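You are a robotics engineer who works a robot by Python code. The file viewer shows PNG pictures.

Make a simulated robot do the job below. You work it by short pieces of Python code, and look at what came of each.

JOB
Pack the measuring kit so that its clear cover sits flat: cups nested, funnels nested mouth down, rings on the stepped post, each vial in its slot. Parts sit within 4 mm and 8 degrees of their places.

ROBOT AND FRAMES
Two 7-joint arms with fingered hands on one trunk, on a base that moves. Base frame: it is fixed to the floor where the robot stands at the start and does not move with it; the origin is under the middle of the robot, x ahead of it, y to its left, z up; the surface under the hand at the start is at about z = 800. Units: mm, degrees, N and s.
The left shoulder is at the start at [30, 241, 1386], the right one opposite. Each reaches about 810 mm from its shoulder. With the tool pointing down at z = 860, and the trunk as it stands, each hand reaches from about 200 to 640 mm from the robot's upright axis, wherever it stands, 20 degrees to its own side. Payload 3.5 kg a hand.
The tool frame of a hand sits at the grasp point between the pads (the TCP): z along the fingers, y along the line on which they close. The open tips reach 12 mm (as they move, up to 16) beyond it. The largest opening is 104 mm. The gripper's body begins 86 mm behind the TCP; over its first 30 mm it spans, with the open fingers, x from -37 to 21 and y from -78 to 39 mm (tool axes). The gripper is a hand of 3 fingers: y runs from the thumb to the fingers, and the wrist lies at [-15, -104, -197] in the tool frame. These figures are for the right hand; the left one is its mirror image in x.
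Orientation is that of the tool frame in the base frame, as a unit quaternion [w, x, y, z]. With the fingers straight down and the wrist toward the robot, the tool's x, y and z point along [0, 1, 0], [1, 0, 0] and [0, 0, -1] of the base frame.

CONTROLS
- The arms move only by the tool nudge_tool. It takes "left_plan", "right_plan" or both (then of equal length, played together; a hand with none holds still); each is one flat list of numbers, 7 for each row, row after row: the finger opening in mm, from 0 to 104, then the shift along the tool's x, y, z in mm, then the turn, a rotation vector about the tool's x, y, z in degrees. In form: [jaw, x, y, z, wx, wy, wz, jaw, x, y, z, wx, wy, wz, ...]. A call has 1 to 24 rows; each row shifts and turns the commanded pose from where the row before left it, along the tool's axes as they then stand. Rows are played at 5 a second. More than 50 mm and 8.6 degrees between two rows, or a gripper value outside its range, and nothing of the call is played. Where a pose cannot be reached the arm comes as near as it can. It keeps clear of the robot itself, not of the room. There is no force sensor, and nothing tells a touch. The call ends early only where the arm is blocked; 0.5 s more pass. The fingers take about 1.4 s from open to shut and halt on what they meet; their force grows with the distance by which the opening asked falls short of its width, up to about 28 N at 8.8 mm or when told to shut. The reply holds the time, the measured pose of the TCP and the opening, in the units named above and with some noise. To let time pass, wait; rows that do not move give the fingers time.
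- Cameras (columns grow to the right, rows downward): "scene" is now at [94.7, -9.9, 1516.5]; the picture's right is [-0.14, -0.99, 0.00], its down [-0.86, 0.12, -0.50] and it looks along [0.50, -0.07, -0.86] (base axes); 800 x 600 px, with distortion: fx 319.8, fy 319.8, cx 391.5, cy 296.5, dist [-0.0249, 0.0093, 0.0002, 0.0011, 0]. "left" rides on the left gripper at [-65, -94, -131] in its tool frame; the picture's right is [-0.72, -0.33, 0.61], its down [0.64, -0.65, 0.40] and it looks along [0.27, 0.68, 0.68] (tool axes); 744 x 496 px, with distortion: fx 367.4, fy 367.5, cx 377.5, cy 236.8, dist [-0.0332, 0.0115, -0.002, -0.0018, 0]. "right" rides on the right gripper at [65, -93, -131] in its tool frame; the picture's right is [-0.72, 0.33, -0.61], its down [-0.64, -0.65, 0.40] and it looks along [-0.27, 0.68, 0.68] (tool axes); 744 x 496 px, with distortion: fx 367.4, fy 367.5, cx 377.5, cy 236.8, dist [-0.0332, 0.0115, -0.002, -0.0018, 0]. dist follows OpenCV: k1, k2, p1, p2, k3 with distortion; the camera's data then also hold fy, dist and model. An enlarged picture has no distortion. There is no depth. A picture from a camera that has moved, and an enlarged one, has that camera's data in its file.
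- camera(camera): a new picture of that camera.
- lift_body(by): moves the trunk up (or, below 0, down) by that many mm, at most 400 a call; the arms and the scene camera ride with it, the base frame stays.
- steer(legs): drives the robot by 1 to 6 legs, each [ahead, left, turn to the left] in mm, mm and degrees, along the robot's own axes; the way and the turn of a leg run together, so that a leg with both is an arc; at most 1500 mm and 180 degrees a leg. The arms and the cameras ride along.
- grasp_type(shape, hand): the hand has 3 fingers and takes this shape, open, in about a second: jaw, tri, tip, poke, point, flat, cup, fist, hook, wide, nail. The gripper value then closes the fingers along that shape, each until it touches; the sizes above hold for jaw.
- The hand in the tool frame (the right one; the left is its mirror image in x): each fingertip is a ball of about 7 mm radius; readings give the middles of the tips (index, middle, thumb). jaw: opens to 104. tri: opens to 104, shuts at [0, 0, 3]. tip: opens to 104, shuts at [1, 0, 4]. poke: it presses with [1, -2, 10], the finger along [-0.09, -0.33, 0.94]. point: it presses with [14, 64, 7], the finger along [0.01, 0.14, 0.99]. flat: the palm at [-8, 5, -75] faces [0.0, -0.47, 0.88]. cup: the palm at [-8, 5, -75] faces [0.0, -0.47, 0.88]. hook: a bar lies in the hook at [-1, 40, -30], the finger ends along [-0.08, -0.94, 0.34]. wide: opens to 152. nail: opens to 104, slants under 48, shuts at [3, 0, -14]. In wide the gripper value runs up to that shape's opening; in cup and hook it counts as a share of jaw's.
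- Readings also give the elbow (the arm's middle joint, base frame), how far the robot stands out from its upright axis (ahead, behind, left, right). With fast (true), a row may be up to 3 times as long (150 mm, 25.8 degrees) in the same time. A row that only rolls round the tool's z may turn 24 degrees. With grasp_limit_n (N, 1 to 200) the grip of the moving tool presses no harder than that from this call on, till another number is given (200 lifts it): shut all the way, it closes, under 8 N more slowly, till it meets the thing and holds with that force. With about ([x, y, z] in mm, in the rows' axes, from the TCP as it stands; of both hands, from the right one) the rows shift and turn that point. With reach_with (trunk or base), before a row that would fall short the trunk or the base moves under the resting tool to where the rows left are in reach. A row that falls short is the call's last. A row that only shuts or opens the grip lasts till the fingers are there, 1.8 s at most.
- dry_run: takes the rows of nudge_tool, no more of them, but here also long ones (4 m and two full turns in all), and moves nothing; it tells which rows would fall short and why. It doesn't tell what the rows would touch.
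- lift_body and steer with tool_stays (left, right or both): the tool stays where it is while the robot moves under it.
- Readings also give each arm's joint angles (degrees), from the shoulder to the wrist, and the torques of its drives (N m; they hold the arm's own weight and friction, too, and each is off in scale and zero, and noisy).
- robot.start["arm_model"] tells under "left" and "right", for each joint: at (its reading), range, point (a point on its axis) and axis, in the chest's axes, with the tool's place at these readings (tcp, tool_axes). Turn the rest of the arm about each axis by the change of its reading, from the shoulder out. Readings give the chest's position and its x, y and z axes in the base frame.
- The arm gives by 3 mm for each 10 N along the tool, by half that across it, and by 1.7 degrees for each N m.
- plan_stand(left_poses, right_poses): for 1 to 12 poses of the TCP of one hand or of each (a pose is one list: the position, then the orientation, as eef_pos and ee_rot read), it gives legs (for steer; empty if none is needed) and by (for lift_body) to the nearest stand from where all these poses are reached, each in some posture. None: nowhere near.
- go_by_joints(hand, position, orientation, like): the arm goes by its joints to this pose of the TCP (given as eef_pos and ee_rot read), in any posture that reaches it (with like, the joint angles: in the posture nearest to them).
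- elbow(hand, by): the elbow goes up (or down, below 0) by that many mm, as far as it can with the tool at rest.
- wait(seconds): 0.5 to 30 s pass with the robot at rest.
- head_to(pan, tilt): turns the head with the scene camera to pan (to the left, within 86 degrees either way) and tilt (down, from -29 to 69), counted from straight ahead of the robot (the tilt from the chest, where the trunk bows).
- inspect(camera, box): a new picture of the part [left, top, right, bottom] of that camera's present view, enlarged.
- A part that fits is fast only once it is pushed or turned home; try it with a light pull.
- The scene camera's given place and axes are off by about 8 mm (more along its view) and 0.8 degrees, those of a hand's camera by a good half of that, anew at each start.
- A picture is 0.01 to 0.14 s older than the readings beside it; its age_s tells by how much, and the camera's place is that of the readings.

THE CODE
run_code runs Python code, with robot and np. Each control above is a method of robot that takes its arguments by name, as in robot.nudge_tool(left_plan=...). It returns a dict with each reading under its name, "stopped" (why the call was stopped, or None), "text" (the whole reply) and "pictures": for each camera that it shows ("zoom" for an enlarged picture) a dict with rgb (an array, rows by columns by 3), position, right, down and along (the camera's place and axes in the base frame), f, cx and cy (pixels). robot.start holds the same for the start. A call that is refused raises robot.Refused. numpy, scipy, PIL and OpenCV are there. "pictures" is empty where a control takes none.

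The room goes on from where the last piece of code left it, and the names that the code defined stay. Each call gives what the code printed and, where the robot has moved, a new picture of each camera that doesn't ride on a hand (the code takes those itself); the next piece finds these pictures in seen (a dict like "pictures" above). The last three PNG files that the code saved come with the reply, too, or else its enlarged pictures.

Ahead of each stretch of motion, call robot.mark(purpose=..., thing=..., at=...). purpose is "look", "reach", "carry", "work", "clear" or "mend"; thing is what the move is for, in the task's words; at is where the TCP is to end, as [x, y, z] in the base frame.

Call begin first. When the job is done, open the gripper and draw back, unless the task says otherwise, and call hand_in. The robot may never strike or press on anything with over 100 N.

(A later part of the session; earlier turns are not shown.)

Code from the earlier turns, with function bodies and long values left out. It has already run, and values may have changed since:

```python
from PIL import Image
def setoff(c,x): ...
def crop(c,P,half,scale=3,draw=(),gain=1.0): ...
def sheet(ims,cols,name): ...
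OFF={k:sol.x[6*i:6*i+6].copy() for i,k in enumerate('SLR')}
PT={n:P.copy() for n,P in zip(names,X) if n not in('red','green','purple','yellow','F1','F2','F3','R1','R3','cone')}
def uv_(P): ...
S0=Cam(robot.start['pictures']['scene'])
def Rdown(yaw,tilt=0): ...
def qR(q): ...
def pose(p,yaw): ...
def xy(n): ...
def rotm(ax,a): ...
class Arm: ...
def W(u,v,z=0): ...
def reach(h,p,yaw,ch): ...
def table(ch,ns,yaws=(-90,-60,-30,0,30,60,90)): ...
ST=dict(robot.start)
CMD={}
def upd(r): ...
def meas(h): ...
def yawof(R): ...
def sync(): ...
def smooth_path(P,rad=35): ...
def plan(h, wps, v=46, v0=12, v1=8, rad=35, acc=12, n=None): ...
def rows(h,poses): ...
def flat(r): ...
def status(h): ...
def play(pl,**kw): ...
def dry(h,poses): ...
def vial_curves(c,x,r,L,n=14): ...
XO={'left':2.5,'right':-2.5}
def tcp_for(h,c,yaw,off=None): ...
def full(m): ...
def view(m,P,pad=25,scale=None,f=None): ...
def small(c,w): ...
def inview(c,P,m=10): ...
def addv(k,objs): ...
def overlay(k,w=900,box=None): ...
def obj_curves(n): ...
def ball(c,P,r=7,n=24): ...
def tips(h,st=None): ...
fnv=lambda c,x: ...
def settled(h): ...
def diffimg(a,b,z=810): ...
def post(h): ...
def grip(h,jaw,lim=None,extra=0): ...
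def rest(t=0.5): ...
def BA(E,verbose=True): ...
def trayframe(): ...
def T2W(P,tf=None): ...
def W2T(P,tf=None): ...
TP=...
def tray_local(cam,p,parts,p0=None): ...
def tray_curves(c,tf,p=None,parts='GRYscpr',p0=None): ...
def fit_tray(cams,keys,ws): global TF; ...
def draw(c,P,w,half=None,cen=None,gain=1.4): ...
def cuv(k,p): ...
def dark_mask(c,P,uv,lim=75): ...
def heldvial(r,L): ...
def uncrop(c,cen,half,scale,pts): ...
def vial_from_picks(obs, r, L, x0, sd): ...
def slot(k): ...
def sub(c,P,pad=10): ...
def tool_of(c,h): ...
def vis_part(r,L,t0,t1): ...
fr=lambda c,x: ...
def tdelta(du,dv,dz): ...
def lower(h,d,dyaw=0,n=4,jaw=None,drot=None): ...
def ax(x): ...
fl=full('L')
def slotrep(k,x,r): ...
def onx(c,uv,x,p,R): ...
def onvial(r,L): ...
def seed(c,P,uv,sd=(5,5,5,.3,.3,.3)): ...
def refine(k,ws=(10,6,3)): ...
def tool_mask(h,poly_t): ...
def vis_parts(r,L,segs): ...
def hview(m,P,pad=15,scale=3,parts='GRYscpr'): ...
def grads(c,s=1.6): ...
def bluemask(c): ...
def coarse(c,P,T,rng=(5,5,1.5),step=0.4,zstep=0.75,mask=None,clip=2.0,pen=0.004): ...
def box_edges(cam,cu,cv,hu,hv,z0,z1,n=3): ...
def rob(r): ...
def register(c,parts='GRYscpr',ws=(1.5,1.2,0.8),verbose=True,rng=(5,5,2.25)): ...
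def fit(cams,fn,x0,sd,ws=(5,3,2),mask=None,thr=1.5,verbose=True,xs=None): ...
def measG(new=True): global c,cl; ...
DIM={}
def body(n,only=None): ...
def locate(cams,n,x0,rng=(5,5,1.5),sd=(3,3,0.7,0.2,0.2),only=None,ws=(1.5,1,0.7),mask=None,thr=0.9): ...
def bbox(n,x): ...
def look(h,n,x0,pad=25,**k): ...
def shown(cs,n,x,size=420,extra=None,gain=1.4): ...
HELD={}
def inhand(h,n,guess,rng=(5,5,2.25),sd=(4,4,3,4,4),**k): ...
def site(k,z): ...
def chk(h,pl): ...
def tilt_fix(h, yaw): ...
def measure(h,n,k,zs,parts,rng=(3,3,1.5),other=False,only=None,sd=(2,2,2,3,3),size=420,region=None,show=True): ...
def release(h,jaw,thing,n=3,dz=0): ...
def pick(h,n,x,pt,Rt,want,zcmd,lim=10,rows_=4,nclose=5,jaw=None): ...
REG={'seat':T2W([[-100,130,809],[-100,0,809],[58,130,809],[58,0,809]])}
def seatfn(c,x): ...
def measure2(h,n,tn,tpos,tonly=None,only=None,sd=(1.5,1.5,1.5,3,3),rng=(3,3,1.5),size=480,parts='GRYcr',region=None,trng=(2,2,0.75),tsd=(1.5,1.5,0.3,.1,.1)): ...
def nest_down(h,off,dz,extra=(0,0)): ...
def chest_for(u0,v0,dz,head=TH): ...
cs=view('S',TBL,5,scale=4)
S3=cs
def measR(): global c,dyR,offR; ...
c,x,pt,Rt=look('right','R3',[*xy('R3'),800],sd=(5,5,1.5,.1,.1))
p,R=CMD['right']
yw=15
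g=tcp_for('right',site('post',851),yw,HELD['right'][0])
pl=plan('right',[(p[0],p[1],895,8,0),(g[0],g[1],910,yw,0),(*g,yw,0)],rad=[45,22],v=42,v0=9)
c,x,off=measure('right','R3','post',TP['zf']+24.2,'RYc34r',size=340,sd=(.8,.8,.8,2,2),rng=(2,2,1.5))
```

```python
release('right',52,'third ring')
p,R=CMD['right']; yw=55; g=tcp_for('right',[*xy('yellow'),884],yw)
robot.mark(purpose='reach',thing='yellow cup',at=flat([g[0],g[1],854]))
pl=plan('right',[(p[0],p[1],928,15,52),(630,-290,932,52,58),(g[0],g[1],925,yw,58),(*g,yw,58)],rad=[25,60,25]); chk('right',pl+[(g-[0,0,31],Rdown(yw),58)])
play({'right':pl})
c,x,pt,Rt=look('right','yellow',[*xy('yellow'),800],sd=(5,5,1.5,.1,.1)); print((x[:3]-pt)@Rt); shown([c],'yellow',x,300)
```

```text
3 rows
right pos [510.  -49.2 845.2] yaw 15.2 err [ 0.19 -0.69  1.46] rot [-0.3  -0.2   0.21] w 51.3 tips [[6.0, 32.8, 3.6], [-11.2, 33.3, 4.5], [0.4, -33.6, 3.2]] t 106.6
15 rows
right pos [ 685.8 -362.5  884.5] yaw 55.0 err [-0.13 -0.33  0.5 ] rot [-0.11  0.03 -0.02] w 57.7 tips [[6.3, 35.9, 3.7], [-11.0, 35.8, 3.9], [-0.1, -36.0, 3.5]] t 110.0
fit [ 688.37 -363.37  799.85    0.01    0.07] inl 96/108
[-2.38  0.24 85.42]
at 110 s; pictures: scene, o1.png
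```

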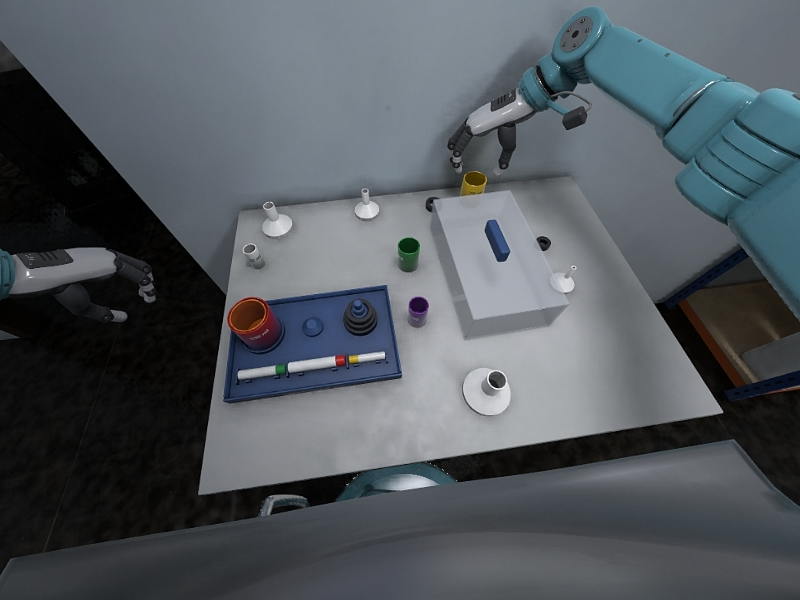

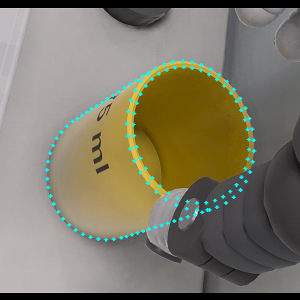

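```python
pick('right','yellow',x,pt,Rt,[-2.5,-0.5],854,lim=10)
c,x=inhand('right','yellow',[-2.5,-2,55],sd=(3,3,1,2,2),rng=(6,6,1.5))
assert ST['right_gripper_width']>32
p,R=CMD['right']; yw=30; NEST=T2W([0.8,80,TP['zf']])[0]; g=tcp_for('right',[*NEST[:2],881],yw,HELD['right'][0])+[0,0.8,0]
robot.mark(purpose='carry',thing='yellow cup',at=flat(g-[0,0,48]))
pl=plan('right',[(p[0],p[1],950,55,0),(620,-190,952,52,0),(g[0],g[1],952,yw,0),(*g,yw,0)],rad=[22,60,15],v=44,v0=9); chk('right',pl)
play({'right':pl})
c,x,xt,off=measure2('right','yellow','red',NEST,region=REG['seat'])
```

```text
4 rows
right pos [ 688.3 -362.   855. ] yaw 54.7 err [ 2.09 -0.33  1.  ] rot [-0.11  0.03 -0.28] w 57.7 tips [[6.3, 35.9, 3.7], [-11.0, 35.8, 3.9], [-0.1, -36.0, 3.5]] t 111.2
5 rows
right pos [ 688.4 -361.8  855.4] yaw 54.7 err [ 2.19 -0.13  1.4 ] rot [-0.11  0.03 -0.28] w 37.4 tips [[5.8, 26.1, 3.8], [-10.9, 25.9, 4.4], [-0.3, -29.7, 4.2]] t 113.0
fit [ 688.2  -362.51  800.09   -0.59    0.17] inl 80/88
in hand [-2.67 -1.08 55.59] axis [  0.19   0.55 -57.3 ]
18 rows
right pos [548.4 103.4 934.5] yaw 30.3 err [ 0.62 -1.93 -2.09] rot [-0.1   0.06  0.25] w 38.3 tips [[5.8, 26.1, 3.8], [-10.9, 25.9, 4.4], [-0.3, -29.7, 4.2]] t 117.0
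reg R [ 0.52 -0.14 -0.64  0.1  -0.08 -0.14] coarse [-0.2   0.2  -0.75] inl 110/147
fit [546.8  102.28 881.08   0.64   1.06] inl 83/88
fit [548.29 101.21 810.14   0.08   0.11] inl 95/110
tool err [-0.67 -1.05  0.02] in hand [-1.56 -1.32 55.52] target [  1.02  79.57 810.14] OFF [-1.71  0.66 70.94] tilt [0.64 1.06]
at 117 s; pictures: scene, o1.png
```

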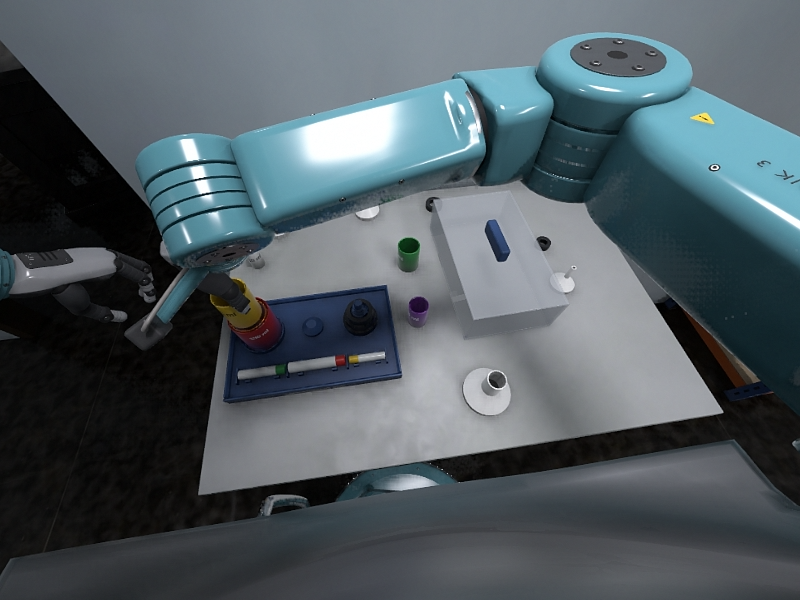

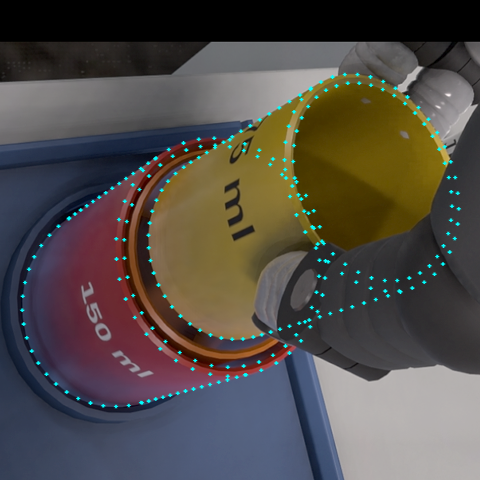

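```python
def nestfit(c,names,base):
    out={}; xr=locate([c],'red',base,rng=(3,3,0.75),sd=(3,3,.3,.05,.05)); out['red']=xr; prev=xr
    for i,n in enumerate(names):
        x0=np.r_[prev[:2],xr[2]+3.3*(i+1)]; x=locate([c],n,x0,rng=(1.6,1.6,0.75),sd=(1.5,1.5,1.,.5,.5),only=[0,1],ws=(1.2,.8,.6)); out[n]=x; prev=x
        print(n,'rel red',W2T(x[:3])[0]-W2T(xr[:3])[0],'rim z',x[2]+DIM[n]['h']-xr[2]-DIM['red']['h'])
    return out
N=nestfit(S3,['orange'],NEST)
d=sub(c,np.vstack([bbox('red',xt)]),4); N2=nestfit(d,['orange'],xt[:3])
sheet([crop(S3,NEST+[0,0,65],100,2,[body(n,[0,1])(S3,N[n])[0] for n in N],1.3),crop(d,NEST+[0,0,65],330,0.6,[body(n,[0,1])(d,N2[n])[0] for n in N2],1.3)],2,'o1.png')
```

```text
fit [548.39 101.01 810.23   0.05  -0.01] inl 103/126
fit [547.83 101.4  814.83   0.06  -0.06] inl 80/80
orange rel red [-0.64  0.24  4.6 ] rim z 0.6016478745254972
fit [548.18 101.16 810.58   0.04   0.05] inl 99/107
fit [548.09 101.48 814.61  -0.14  -0.06] inl 51/58
orange rel red [-0.17  0.28  4.03] rim z 0.03310855851100314
at 117 s; pictures: o1.png
```

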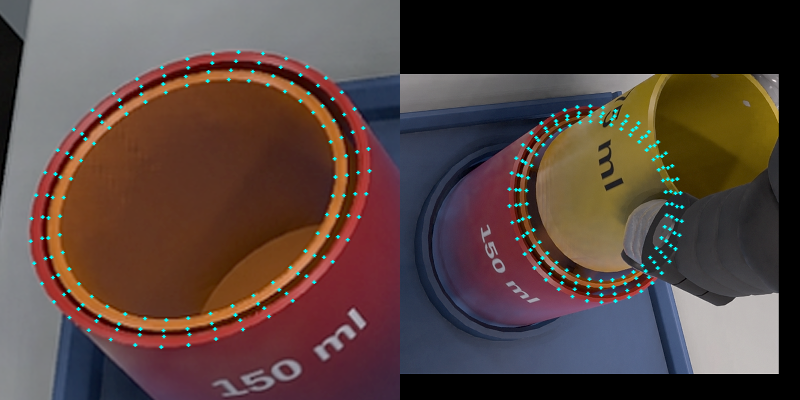

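```python
nest_down('right',off-[-0.4,0.26,0],-47.8,(-0.3,0.0))
c,x,xt,off=measure2('right','yellow','red',NEST+[0,0,.8],region=REG['seat'],only=[0,1],tonly=[0,2,9],size=320)
```

```text
7 rows
right pos [550.3 104.  888.7] yaw 30.3 err [ 1.64 -0.68 -0.09] rot [-0.1   0.06  0.25] w 38.3 tips [[5.8, 26.1, 3.8], [-10.9, 25.9, 4.4], [-0.3, -29.7, 4.2]] t 118.7
reg R [ 0.4  -0.99 -0.51  0.13 -0.15 -0.26] coarse [-0.2 -0.6 -1.5] inl 113/146
fit [549.03 101.36 834.19   0.64   1.06] inl 47/49
fit [548.13 101.2  810.5    0.03   0.02] inl 59/69
tool err [ 0.55 -1.32  1.07] in hand [-1.57 -1.2  55.67] target [  0.87  79.52 810.5 ] OFF [ 0.83  0.39 23.69] tilt [0.64 1.06]
at 119 s; pictures: scene, o1.png
```

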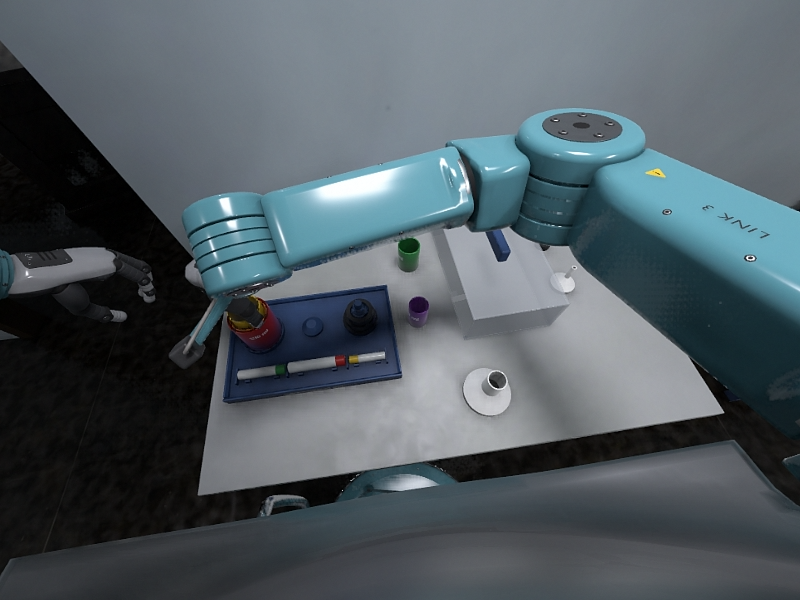

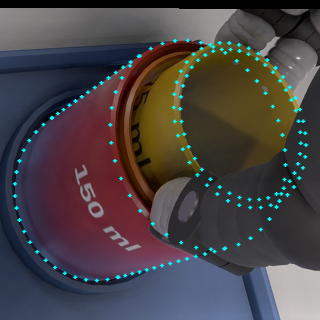

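```python
release('right',58,'yellow cup')
p,R=CMD['right']; yw=8; g=tcp_for('right',[*xy('green'),878],yw)
robot.mark(purpose='reach',thing='green cup',at=flat([g[0],g[1],850]))
pl=plan('right',[(p[0],p[1],912,30,58),(g[0],g[1],908,yw,53),(*g,yw,53)],rad=[18,25]); chk('right',pl+[(g-[0,0,28],Rdown(yw),53)])
play({'right':pl})
c,x,pt,Rt=look('right','green',[*xy('green'),800],sd=(5,5,1.5,.1,.1)); print((x[:3]-pt)@Rt)
NEST=T2W([0.95,79.55,810.2])[0]
def nestlook(names):
    global cs,N
    cs=view('S',bbox('red',NEST),4); xr=locate([cs],'red',NEST,rng=(3,3,0.75),sd=(3,3,.3,.05,.05)); N={'red':xr}; prev=xr
    for i,n in enumerate(names):
        x0=np.r_[prev[:2],xr[2]+4.1*(i+1)]; xx=locate([cs],n,x0,rng=(1.6,1.6,0),sd=(1.5,1.5,.4,.3,.3),only=[0,1],ws=(1.2,.8,.6)); N[n]=xx; prev=xx
        print(n,'rel red',W2T(xx[:3])[0]-W2T(xr[:3])[0])
    return crop(cs,NEST+[0,0,65],150,1.2,[body(n,[0])(cs,N[n])[0][::2] for n in N],1.3),W2T(prev[:3])[0]-W2T(xr[:3])[0]
im,rel=nestlook(['orange','yellow']); shown([c],'green',x,300); Image.fromarray(im).save('o2.png')
```

```text
3 rows
right pos [550.  104.2 888.8] yaw 30.3 err [ 1.34 -0.48  0.01] rot [-0.1   0.06  0.25] w 56.5 tips [[6.1, 36.4, 4.4], [-11.5, 35.9, 3.9], [-0.2, -37.5, 2.6]] t 120.5
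11 rows
right pos [ 590.3 -172.2  878.4] yaw 8.3 err [ 2.26 -0.69  0.4 ] rot [ 0.02 -0.32  0.28] w 52.8 tips [[6.6, 33.5, 4.1], [-11.0, 34.1, 4.1], [0.3, -33.7, 2.6]] t 123.2
fit [ 588.68 -174.48  799.27    0.05    0.05] inl 99/110
[-0.09 -1.15 78.69]
fit [548.22 101.49 810.69   0.05   0.04] inl 113/120
fit [548.69 101.39 814.81   0.02   0.06] inl 80/80
orange rel red [0.48 0.02 4.12]
fit [548.99 101.54 818.72   0.02   0.12] inl 80/80
yellow rel red [0.73 0.25 8.03]
at 123 s; pictures: scene, o1.png, o2.png
```

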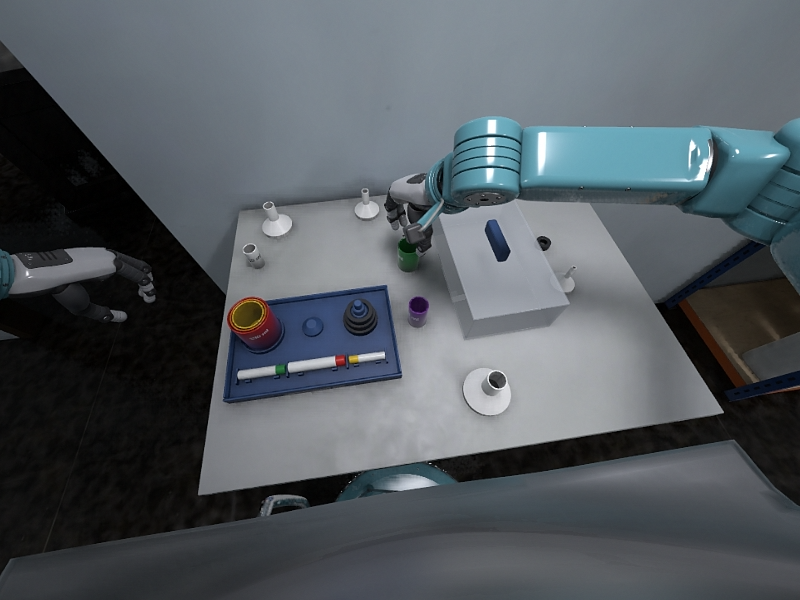

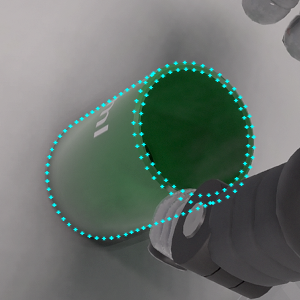

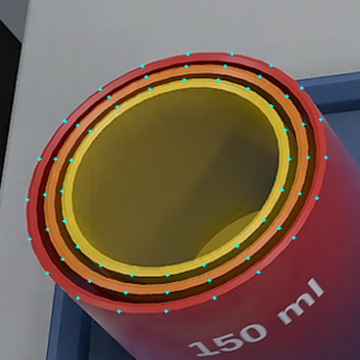

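```python
def cup_carry(h,n,zg,yw,wmin,via=None):
    global c,x,xt,off
    pick(h,n,x,pt,Rt,[XO[h],-0.5],zg,lim=10)
    c,x=inhand(h,n,[XO[h],-1.5,zg-799.3],sd=(3,3,1,2,2),rng=(6,6,1.5))
    assert ST[h+'_gripper_width']>wmin
    p,R=CMD[h]; y0=yawof(R); g=tcp_for(h,[*(NEST+tdelta(rel[0],rel[1],0))[:2],881.5],yw,HELD[h][0])+([0.3,0.9,0] if h=='right' else [0,0,0])
    robot.mark(purpose='carry',thing=n+' cup',at=flat([g[0],g[1],889]))
    pl=plan(h,[(p[0],p[1],g[2]+10,y0,0)]+(via or [])+[(g[0],g[1],g[2]+16,yw,0),(*g,yw,0)],rad=[40]+[50]*len(via or [])+[15],v=44,v0=9); chk(h,pl)
    play({h:pl})
    c,x,xt,off=measure2(h,n,'red',NEST,region=REG['seat']); off=off-[rel[0],rel[1],0]; print('rel to inner',off)
cup_carry('right','green',850,30,25)
```

```text
4 rows
right pos [ 589.1 -171.   851.3] yaw 8.3 err [ 1.59 -1.7   1.3 ] rot [ 0.01 -0.16  0.28] w 52.8 tips [[6.6, 33.5, 4.1], [-11.0, 34.1, 4.1], [0.3, -33.7, 2.6]] t 124.4
5 rows
right pos [ 589.1 -171.1  851.4] yaw 8.3 err [ 1.59 -1.8   1.4 ] rot [-0.14 -0.33  0.28] w 30.5 tips [[6.0, 19.7, 4.5], [-11.4, 21.3, 4.3], [0.1, -26.0, 3.0]] t 126.4
fit [ 586.67 -173.02  800.39    0.38    0.04] inl 77/82
in hand [-2.31 -2.15 51.66] axis [ -0.41   0.24 -57.3 ]
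13 rows
right pos [549.9 104.  933.5] yaw 30.3 err [-0.1  -1.23  0.34] rot [-0.21 -0.14  0.25] w 30.6 tips [[6.0, 19.7, 4.5], [-11.4, 21.3, 4.3], [0.1, -26.0, 3.0]] t 129.5
reg R [-0.54 -1.93  0.03  0.03 -0.07 -0.12] coarse [-0.6  -2.2  -0.75] inl 111/151
fit [548.43 101.11 882.67   0.44   0.36] inl 82/85
fit [548.21 101.16 810.45   0.05   0.05] inl 107/115
tool err [-0.98 -1.14  1.02] in hand [-2.14 -2.09 51.5 ] target [  0.95  79.5  810.45] OFF [ 0.22  0.01 72.23] tilt [0.44 0.36]
rel to inner [-0.51 -0.24 72.23]
at 129 s; pictures: scene, o1.png
```

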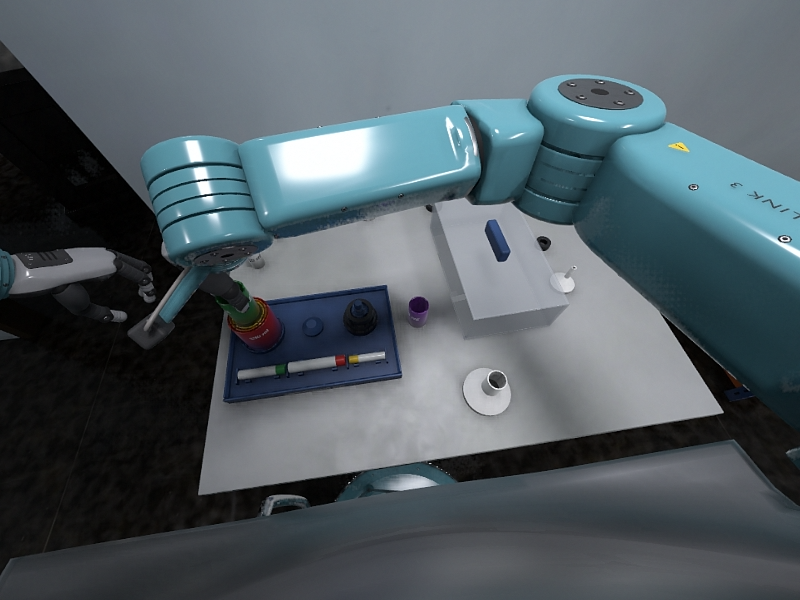

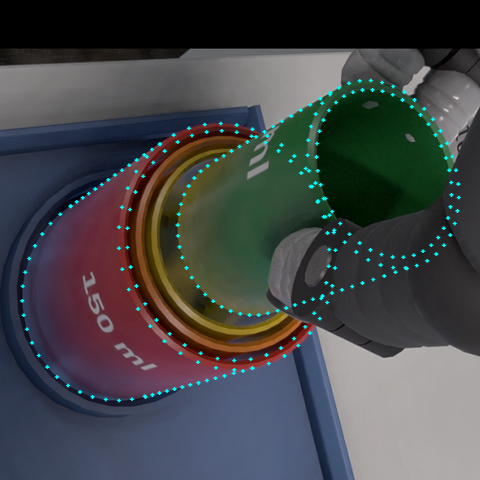

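```python
nest_down('right',off,-45.5,(-0.8,0.0))
c,x,xt,off=measure2('right','green','red',NEST,region=REG['seat'],only=[0,1],tonly=[0,2,9],size=300)
assert off[2]<31 and np.abs(x[3:5]).max()<3
release('right',50,'green cup')
p,R=CMD['right']; yw=18; g=tcp_for('right',[*xy('purple'),874],yw)
robot.mark(purpose='reach',thing='purple cup',at=flat([g[0],g[1],846]))
pl=plan('right',[(p[0],p[1],912,30,50),(g[0],g[1],908,yw,46),(*g,yw,46)],rad=[18,25]); chk('right',pl+[(g-[0,0,28],Rdown(yw),46)])
play({'right':pl})
c,x,pt,Rt=look('right','purple',[*xy('purple'),800],sd=(5,5,1.5,.1,.1)); print((x[:3]-pt)@Rt)
im,rel=nestlook(['orange','yellow','green']); shown([c],'purple',x,300); Image.fromarray(im).save('o2.png')
```

```text
7 rows
right pos [549.9 104.9 888.1] yaw 30.3 err [ 0.12 -0.64  0.44] rot [-0.21 -0.14  0.25] w 30.6 tips [[6.0, 19.7, 4.5], [-11.4, 21.3, 4.3], [0.1, -26.0, 3.0]] t 131.3
reg R [ 0.5  -0.47 -0.27  0.15 -0.16 -0.21] coarse [-0.2  0.2 -1.5] inl 114/141
fit [548.21 101.04 837.5    0.3    0.39] inl 51/55
fit [548.14 101.23 810.73   0.03  -0.01] inl 62/75
tool err [-1.07 -1.41  1.47] in hand [-2.27 -2.05 51.62] target [  0.87  79.55 810.73] OFF [ 0.12 -0.16 26.77] tilt [0.3  0.39]
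3 rows
right pos [550.1 104.9 888. ] yaw 30.3 err [ 0.32 -0.64  0.34] rot [-0.21 -0.14  0.25] w 47.8 tips [[6.1, 30.6, 3.8], [-11.4, 31.8, 4.5], [-0.2, -33.0, 3.0]] t 133.0
11 rows
right pos [ 477.6 -138.6  876.8] yaw 18.1 err [ 0.87 -1.07  2.8 ] rot [ 0.03 -0.16  0.14] w 46.3 tips [[6.1, 30.6, 3.8], [-10.7, 31.2, 4.2], [0.3, -30.8, 3.6]] t 135.7
fit [ 477.44 -140.61  798.27    0.05    0.12] inl 102/109
[-0.1  -0.56 77.16]
fit [548.22 101.5  810.66   0.05   0.04] inl 111/120
fit [548.69 101.39 814.82  -0.     0.02] inl 80/80
orange rel red [0.48 0.01 4.16]
fit [548.42 101.42 818.68  -0.01   0.13] inl 80/80
yellow rel red [ 0.22 -0.03  8.02]
fit [547.71 101.51 822.79   0.01   0.12] inl 80/80
green rel red [-0.49 -0.12 12.13]
at 136 s; pictures: scene, o1.png, o2.png
```

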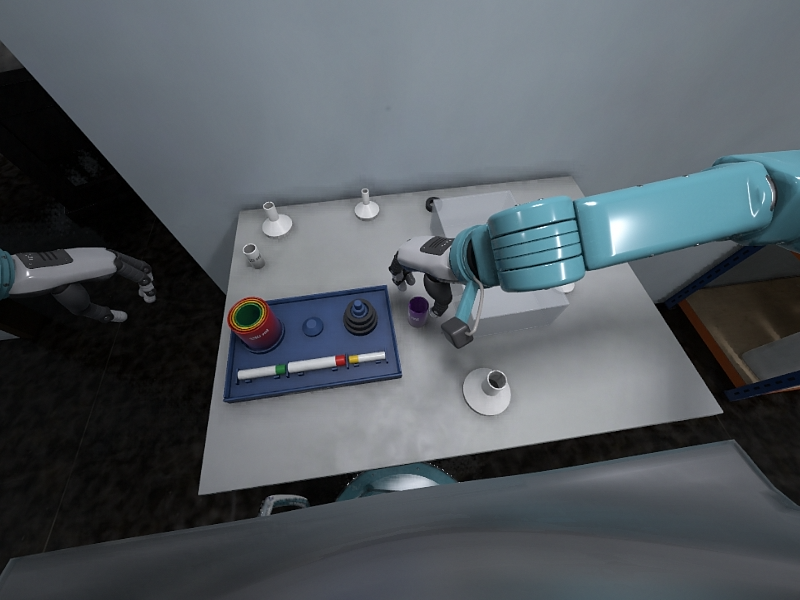

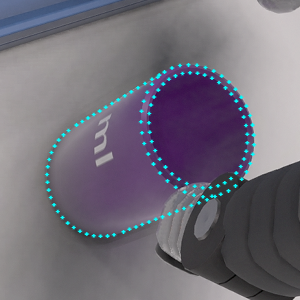

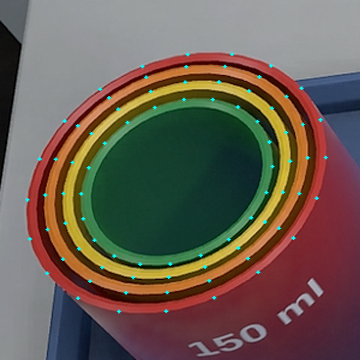

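```python
cup_carry('right','purple',845.5,30,18)
```

```text
4 rows
right pos [ 477.5 -137.5  845. ] yaw 18.1 err [ 1.3  -2.17 -0.5 ] rot [ 0.03 -0.16  0.14] w 46.3 tips [[6.1, 30.6, 3.8], [-10.7, 31.2, 4.2], [0.3, -30.8, 3.6]] t 136.9
5 rows
right pos [ 477.3 -137.4  845. ] yaw 18.1 err [ 1.1  -2.07 -0.5 ] rot [ 0.03 -0.16  0.14] w 24.7 tips [[5.7, 16.4, 4.5], [-10.5, 18.4, 3.5], [-0.4, -22.4, 3.1]] t 139.0
fit [ 475.98 -141.05  799.78    0.96    0.81] inl 89/96
in hand [-2.88 -1.79 47.59] axis [ -1.26   0.82 -57.28]
12 rows
right pos [549.1 105.  930.7] yaw 30.2 err [ 0.98 -0.5   1.61] rot [-0.37 -0.18  0.16] w 23.1 tips [[5.7, 16.4, 4.5], [-10.5, 18.4, 3.5], [-0.4, -22.4, 3.1]] t 141.8
reg R [ 0.12 -0.01 -0.95  0.1  -0.13 -0.22] coarse [ 0.2   0.2  -0.75] inl 104/146
fit [547.19 100.06 883.54  -0.7    1.83] inl 84/89
fit [548.24 101.16 810.35   0.07   0.14] inl 110/112
tool err [-0.31 -0.77  1.54] in hand [-3.48 -2.95 47.1 ] target [  0.98  79.52 810.35] OFF [-0.73 -1.34 73.19] tilt [-0.7   1.83]
rel to inner [-0.24 -1.21 73.19]
at 142 s; pictures: scene, o1.png
```

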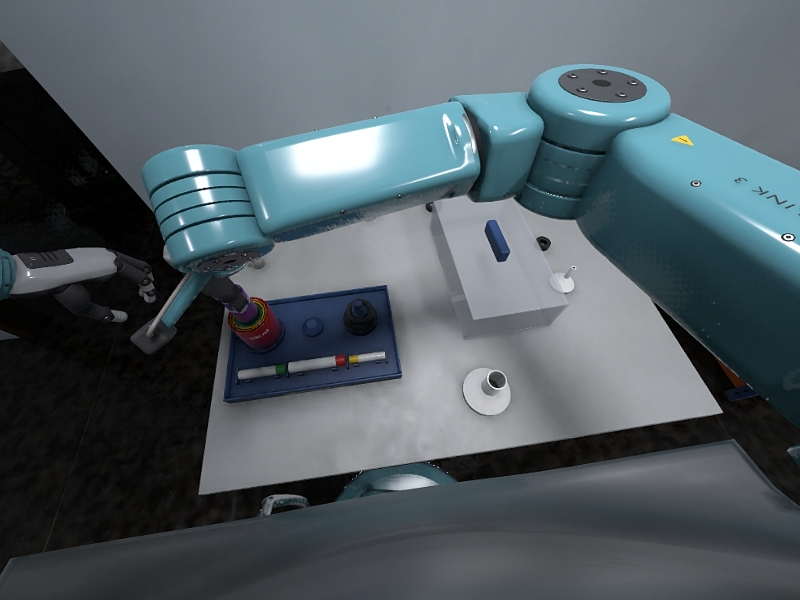

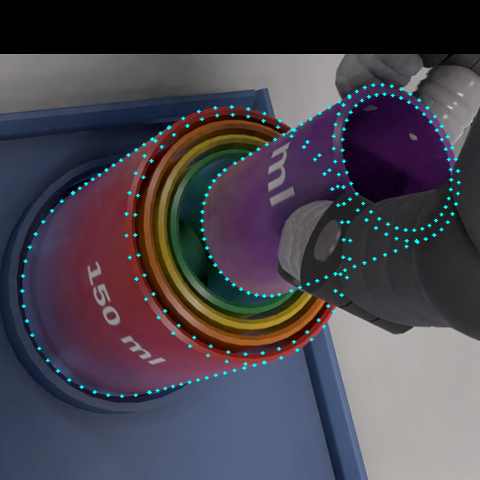

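```python
nest_down('right',off,-41.5,(-0.6,-0.3))
c,x,xt,off=measure2('right','purple','red',NEST,region=REG['seat'],only=[0,1],tonly=[0,2,9],size=300)
assert off[2]<35 and np.abs(x[3:5]).max()<4
release('right',44,'purple cup')
p,R=CMD['right']; yw=48; g=tcp_for('right',[*xy('R2'),842],yw)
robot.mark(purpose='reach',thing='fourth ring',at=flat([g[0],g[1],811]))
pl=plan('right',[(p[0],p[1],912,30,44),(660,-200,912,48,47),(g[0],g[1],905,yw,47),(*g,yw,47)],rad=[18,50,22]); chk('right',pl+[(g-[0,0,31],Rdown(yw),47)])
play({'right':pl})
c,x,pt,Rt=look('right','R2',[*xy('R2'),800],sd=(5,5,1.5,.1,.1)); print((x[:3]-pt)@Rt)
im,rel=nestlook(['orange','yellow','green','purple']); shown([c],'R2',x,300); Image.fromarray(im).save('o2.png')
```

```text
6 rows
right pos [548.2 105.7 888.1] yaw 30.2 err [ 0.19 -0.77  0.51] rot [-0.27 -0.24  0.16] w 23.1 tips [[5.7, 16.4, 4.5], [-10.5, 18.4, 3.5], [-0.4, -22.4, 3.1]] t 143.4
reg R [-0.81 -0.61 -0.    0.1  -0.09 -0.16] coarse [ 0.6  -0.6  -0.75] inl 111/140
fit [547.6  100.77 841.77  -0.85   1.86] inl 50/55
fit [548.17 101.22 810.62   0.01   0.05] inl 59/79
tool err [ 0.04 -0.9   1.45] in hand [-3.63 -2.88 47.29] target [  0.91  79.55 810.62] OFF [-0.44 -0.58 31.15] tilt [-0.85  1.86]
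3 rows
right pos [548.2 105.7 888.1] yaw 30.2 err [ 0.19 -0.77  0.51] rot [-0.27 -0.24  0.16] w 43.6 tips [[5.9, 29.8, 3.8], [-10.5, 29.3, 4.3], [0.4, -30.6, 2.8]] t 145.2
15 rows
right pos [ 704.7 -284.9  843.7] yaw 48.3 err [ 3.01 -0.59  1.7 ] rot [-0.3  -0.13  0.27] w 45.7 tips [[6.4, 29.8, 4.0], [-10.6, 29.7, 3.8], [0.0, -31.4, 3.1]] t 148.7
fit [ 702.99 -285.79  801.48   -0.01   -0.  ] inl 56/69
[-1.38 -0.66 43.35]
fit [548.77 102.59 810.68   0.04   0.02] inl 118/128
fit [549.3  102.78 814.81  -0.04   0.02] inl 80/80
orange rel red [0.47 0.32 4.13]
fit [548.58 102.91 818.75  -0.03   0.09] inl 80/80
yellow rel red [-0.26  0.26  8.08]
fit [548.43 102.45 822.88  -0.04   0.05] inl 80/80
green rel red [-0.29 -0.22 12.21]
fit [548.73 102.01 826.93  -0.08   0.13] inl 80/80
purple rel red [ 0.12 -0.57 16.25]
at 149 s; pictures: scene, o1.png, o2.png
```

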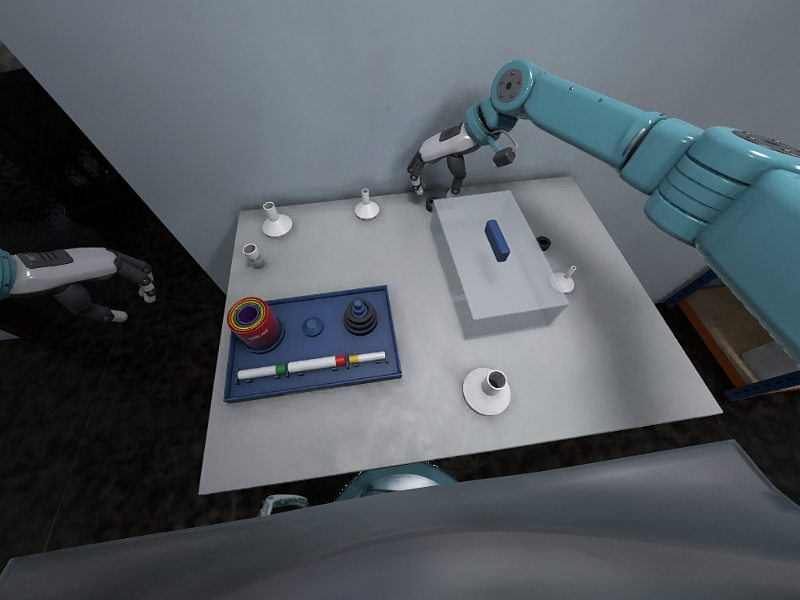

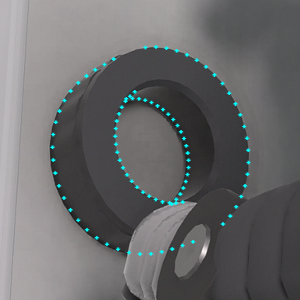

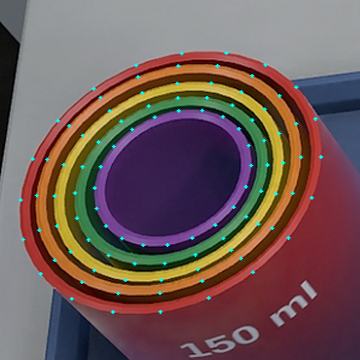

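```python
pick('right','R2',x,pt,Rt,[-2.5,-1],810.2)
c,x=inhand('right','R2',[-2.5,-2,11.5],sd=(3,3,1,2,2))
assert ST['right_gripper_width']>21
p,R=CMD['right']; yw=20; g=tcp_for('right',site('post',862.5),yw,HELD['right'][0])+[0,0.6,0]
robot.mark(purpose='carry',thing='fourth ring',at=flat(g-[0,0,17]))
pl=plan('right',[(p[0],p[1],910,48,0),(630,-200,912,44,0),(g[0],g[1],910,yw,0),(*g,yw,0)],rad=[22,50,20],v=42,v0=9); chk('right',pl)
play({'right':pl})
c,x,off=measure('right','R2','post',TP['zf']+36.3,'RYc4r',size=480,sd=(.8,.8,.8,2,2),rng=(2,2,1.5))
```

```text
4 rows
right pos [ 704.5 -282.7  811.1] yaw 48.4 err [3.28 0.86 0.9 ] rot [-0.34 -0.24  0.42] w 45.8 tips [[6.4, 29.8, 4.0], [-10.6, 29.7, 3.8], [0.0, -31.4, 3.1]] t 149.9
5 rows
right pos [ 704.3 -283.2  811.1] yaw 48.3 err [3.08 0.36 0.9 ] rot [-0.4  -0.09  0.27] w 27.6 tips [[5.9, 18.8, 3.8], [-12.2, 19.2, 4.1], [-0.7, -23.3, 2.8]] t 151.4
fit [ 704.18 -286.54  799.51   -0.68    2.61] inl 45/57
in hand [-1.54 -1.74 12.37] axis [ -1.79   2.14 -57.23]
14 rows
right pos [507.4 -48.3 876.4] yaw 20.2 err [-0.4   0.98  1.53] rot [0.  0.  0.2] w 26.3 tips [[5.9, 18.8, 3.8], [-11.4, 18.7, 4.6], [0.4, -24.8, 3.4]] t 154.6
reg R [ 0.64 -0.98 -1.04  0.19 -0.16 -0.16] coarse [-0.2   0.2  -2.25] inl 141/160
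fit [504.78 -51.67 864.55   0.64   1.5 ] inl 44/53
tool err [-1.51 -0.01  1.43] in hand [-1.71 -2.23 11.75] OFF [-1.91 -0.25 18.93] tilt [0.64 1.5 ]
at 155 s; pictures: scene, o1.png
```

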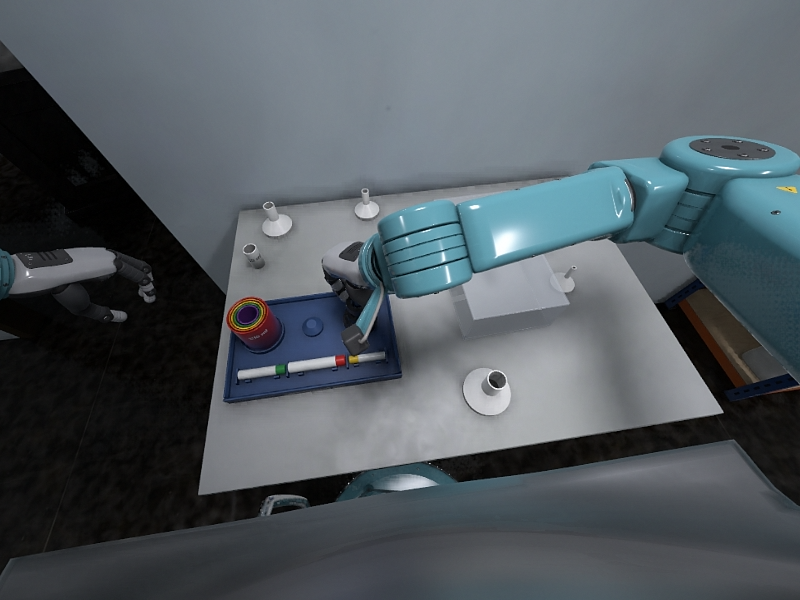

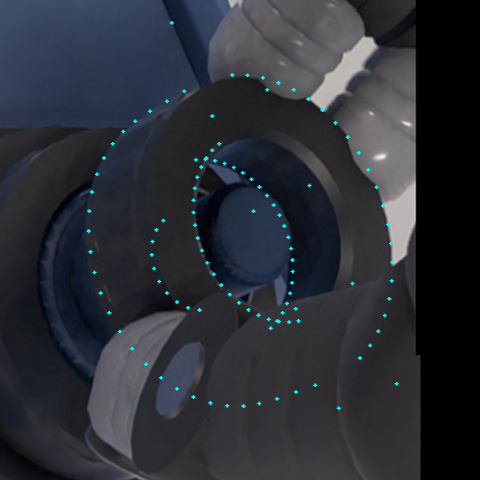

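```python
lower('right',tdelta(1.7,0.2,-18.2),0,5)
c,x,off=measure('right','R2','post',TP['zf']+36.3,'RYc4r',size=340,sd=(.8,.8,.8,2,2),rng=(2,2,1.5))
```

```text
5 rows
right pos [510.5 -49.6 858.4] yaw 20.2 err [ 1.   -0.08  1.73] rot [-0.07 -0.09  0.2 ] w 26.4 tips [[5.9, 18.8, 3.8], [-10.5, 17.2, 3.4], [0.4, -24.8, 3.4]] t 156.1
reg R [-1.59 -0.87 -1.01  0.07 -0.05 -0.17] coarse [ 1.4 -1.8 -1.5] inl 161/179
fit [507.04 -52.36 847.04   0.87   0.58] inl 48/56
tool err [-0.86 -0.28  1.94] in hand [-1.86 -2.39 11.57] OFF [ 0.45 -0.34  1.42] tilt [0.87 0.58]
at 156 s; pictures: scene, o1.png
```

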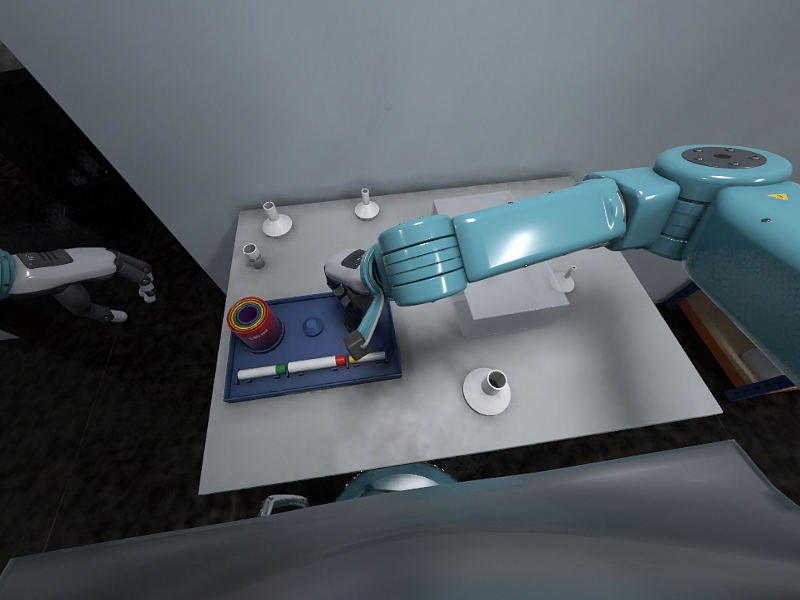

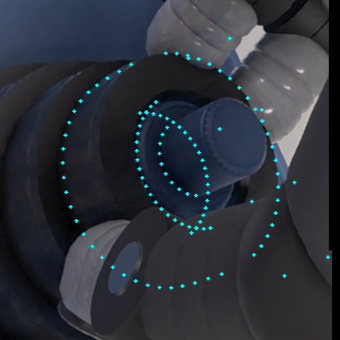

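```python
release('right',44,'fourth ring')
p,R=CMD['right']; yw=-12; g=tcp_for('right',[*xy('R1'),842],yw)
robot.mark(purpose='reach',thing='smallest ring',at=flat([g[0],g[1],811]))
pl=plan('right',[(p[0],p[1],930,20,44),(g[0],g[1],934,yw,40),(*g,yw,40)],rad=[35,35]); chk('right',pl+[(g-[0,0,31],Rdown(yw),40)])
play({'right':pl})
c,x,pt,Rt=look('right','R1',[*xy('R1'),800],sd=(5,5,1.5,.1,.1)); print((x[:3]-pt)@Rt)
shown([c],'R1',x,300)
cs=view('S',bbox('R5',site('post',820)),12); Image.fromarray(crop(cs,site('post',840),130,1.4,[],1.6)).save('o2.png')
```

```text
3 rows
right pos [510.2 -49.6 856.7] yaw 20.2 err [ 0.7  -0.08  0.03] rot [0.  0.  0.2] w 43.3 tips [[5.5, 28.4, 3.3], [-12.1, 29.0, 3.5], [0.1, -30.2, 3.4]] t 157.6
16 rows
right pos [ 528.3 -424.7  842. ] yaw -11.7 err [1.41 1.61 0.  ] rot [0.09 0.07 0.3 ] w 41.0 tips [[6.6, 27.5, 4.0], [-10.5, 26.8, 3.6], [0.4, -28.3, 3.2]] t 161.2
fit [ 526.35 -428.99  801.19    0.02    0.02] inl 51/66
[-1.85 -1.79 41.8 ]
at 161 s; pictures: scene, o1.png, o2.png
```

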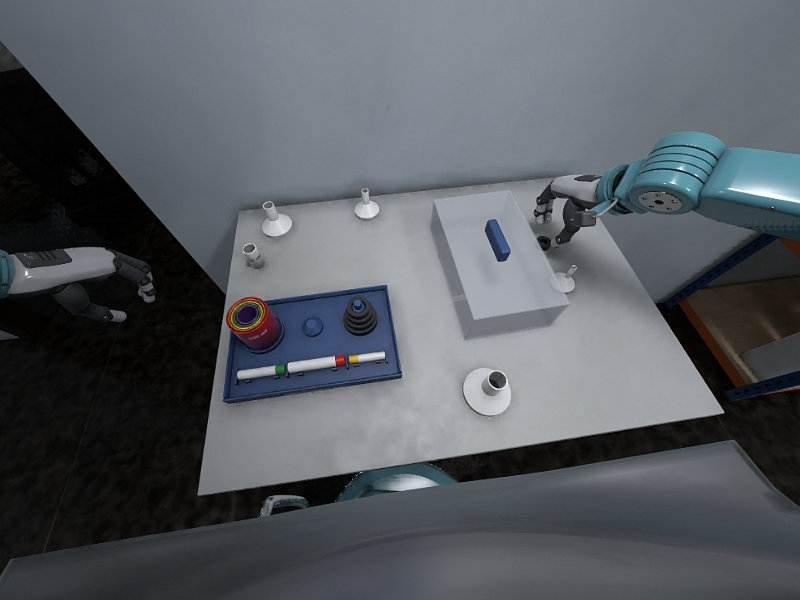

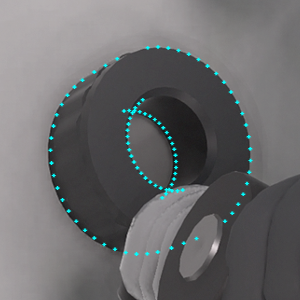

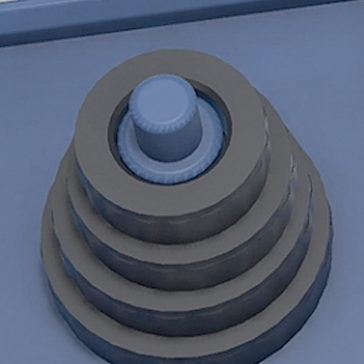

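```python
pick('right','R1',x,pt,Rt,[-2.5,-1],810.3)
c,x=inhand('right','R1',[-2.5,-2,11.5],sd=(3,3,1,2,2))
assert ST['right_gripper_width']>14
p,R=CMD['right']; yw=20; g=tcp_for('right',site('post',876),yw,HELD['right'][0])+[0.8,0.6,0]
robot.mark(purpose='carry',thing='smallest ring',at=flat(g-[0,0,17]))
pl=plan('right',[(p[0],p[1],935,-12,0),(g[0]+4,g[1]-120,932,12,0),(g[0],g[1],912,yw,0),(*g,yw,0)],rad=[30,50,20],v=42,v0=9); chk('right',pl)
play({'right':pl})
c,x,off=measure('right','R1','post',TP['zf']+48.4,'RYc4r',size=480,sd=(.8,.8,.8,2,2),rng=(2,2,1.5))
```

```text
4 rows
right pos [ 529.  -425.7  811.9] yaw -11.6 err [ 2.66 -0.17  1.6 ] rot [0.09 0.07 0.39] w 41.2 tips [[6.6, 27.5, 4.0], [-10.5, 26.8, 3.6], [0.4, -28.3, 3.2]] t 162.2
5 rows
right pos [ 529.  -425.9  811.9] yaw -11.7 err [ 2.66 -0.37  1.6 ] rot [0.09 0.07 0.3 ] w 20.3 tips [[6.9, 16.5, 3.9], [-12.3, 15.9, 3.3], [0.7, -18.9, 3.5]] t 163.7
fit [ 526.01 -428.99  801.21    0.99    3.05] inl 47/57
in hand [-2.   -1.9  11.32] axis [ -0.23   3.23 -57.21]
16 rows
right pos [508.8 -48.2 888.2] yaw 20.4 err [0.2  0.59 0.88] rot [ 0.12 -0.23  0.36] w 19.0 tips [[6.9, 16.5, 3.9], [-11.0, 16.0, 4.3], [0.7, -18.9, 3.5]] t 167.4
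reg R [-0.53 -0.82 -0.93  0.27 -0.08 -0.11] coarse [ 1.   -0.2  -2.25] inl 152/172
fit [506.33 -51.26 878.33  -0.15   2.94] inl 49/63
tool err [-0.8  -0.26  2.  ] in hand [-1.56 -2.18 10.99] OFF [-0.52  0.54 20.61] tilt [-0.15  2.94]
at 167 s; pictures: scene, o1.png
```

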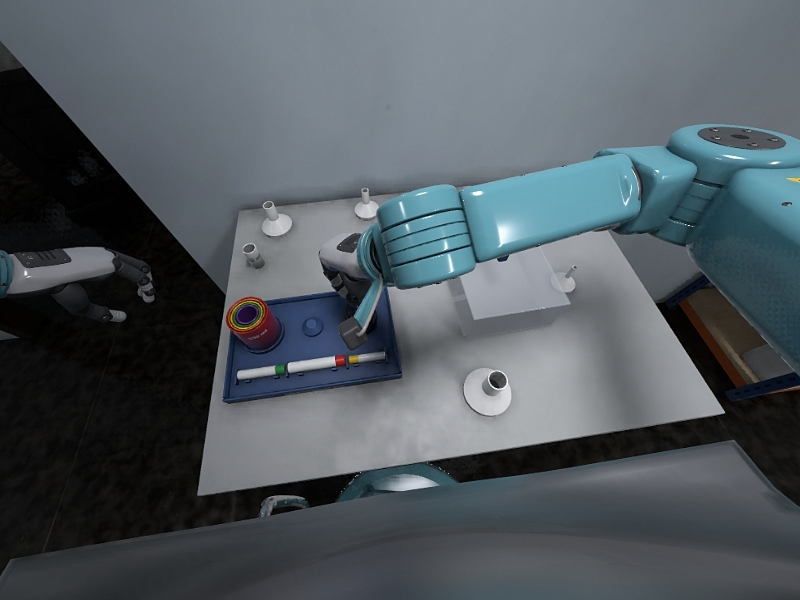

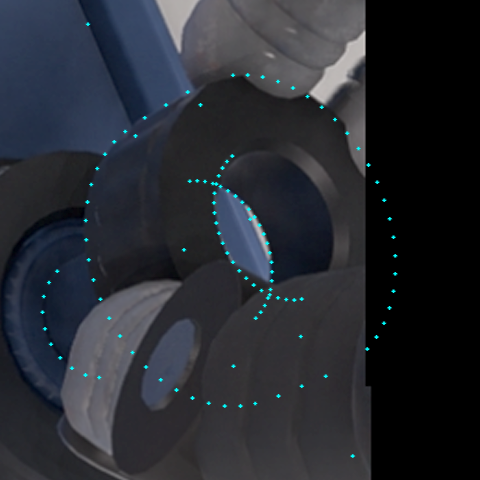

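```python
lower('right',tdelta(0.1,-0.4,-19.3),0,5)
c,x,off=measure('right','R1','post',TP['zf']+48.4,'RYcr',size=340,sd=(.8,.8,.8,2,2),rng=(2,2,1.5))
```

```text
5 rows
right pos [508.9 -49.1 870.3] yaw 20.3 err [0.31 0.1  2.28] rot [ 0.12 -0.23  0.27] w 18.9 tips [[6.9, 16.5, 3.9], [-11.0, 16.0, 4.3], [0.7, -18.9, 3.5]] t 168.9
reg R [-1.73 -0.94 -1.28  0.21 -0.26 -0.31] coarse [ 1.   -1.4  -0.75] inl 153/173
fit [506.3  -51.85 859.73   1.61   0.27] inl 47/52
tool err [-1.38 -0.56  2.55] in hand [-1.66 -1.63 10.83] OFF [-0.4  -0.04  2.02] tilt [1.61 0.27]
at 169 s; pictures: scene, o1.png
```

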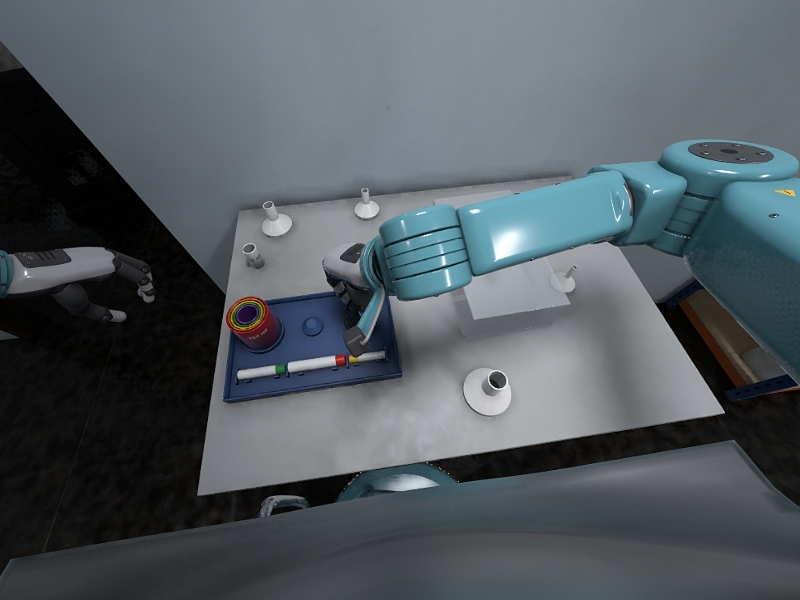

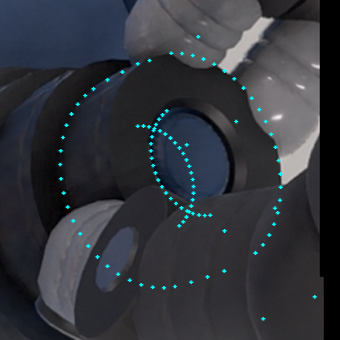

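```python
release('right',38,'smallest ring')
p,R=CMD['right']; yw=0; g=tcp_for('right',[*xy('F1'),876],yw,[-2.5,0,0])
robot.mark(purpose='reach',thing='smallest funnel',at=flat([g[0],g[1],846]))
pl=plan('right',[(p[0],p[1],928,20,38),(g[0],g[1],930,yw,26),(*g,yw,26)],rad=[35,28]); chk('right',pl+[(g-[0,0,31],Rdown(yw),26)])
play({'right':pl})
c,x,pt,Rt=look('right','F1',[*xy('F1'),800],sd=(5,5,1.5,.1,.1)); print((x[:3]-pt)@Rt)
shown([c],'F1',x,400)
cs=view('S',bbox('R5',site('post',820)),12); Image.fromarray(crop(cs,site('post',840),130,1.2,[],1.6)).save('o2.png')
```

```text
3 rows
right pos [508.1 -49.7 867.8] yaw 20.3 err [-0.49 -0.5  -0.22] rot [ 0.12 -0.23  0.27] w 37.9 tips [[6.7, 25.8, 4.0], [-11.0, 26.4, 2.2], [-0.3, -27.1, 3.3]] t 170.4
14 rows
right pos [ 441.  -403.2  877.4] yaw 0.5 err [ 2.39 -1.1   1.4 ] rot [-0.08 -0.24  0.49] w 25.9 tips [[5.7, 21.7, 3.7], [-11.4, 19.4, 4.6], [-0.2, -20.9, 3.0]] t 173.6
fit [ 438.33 -404.88  799.      0.02   -0.01] inl 141/148
[ 0.04 -1.28 77.56]
at 174 s; pictures: scene, o1.png, o2.png
```

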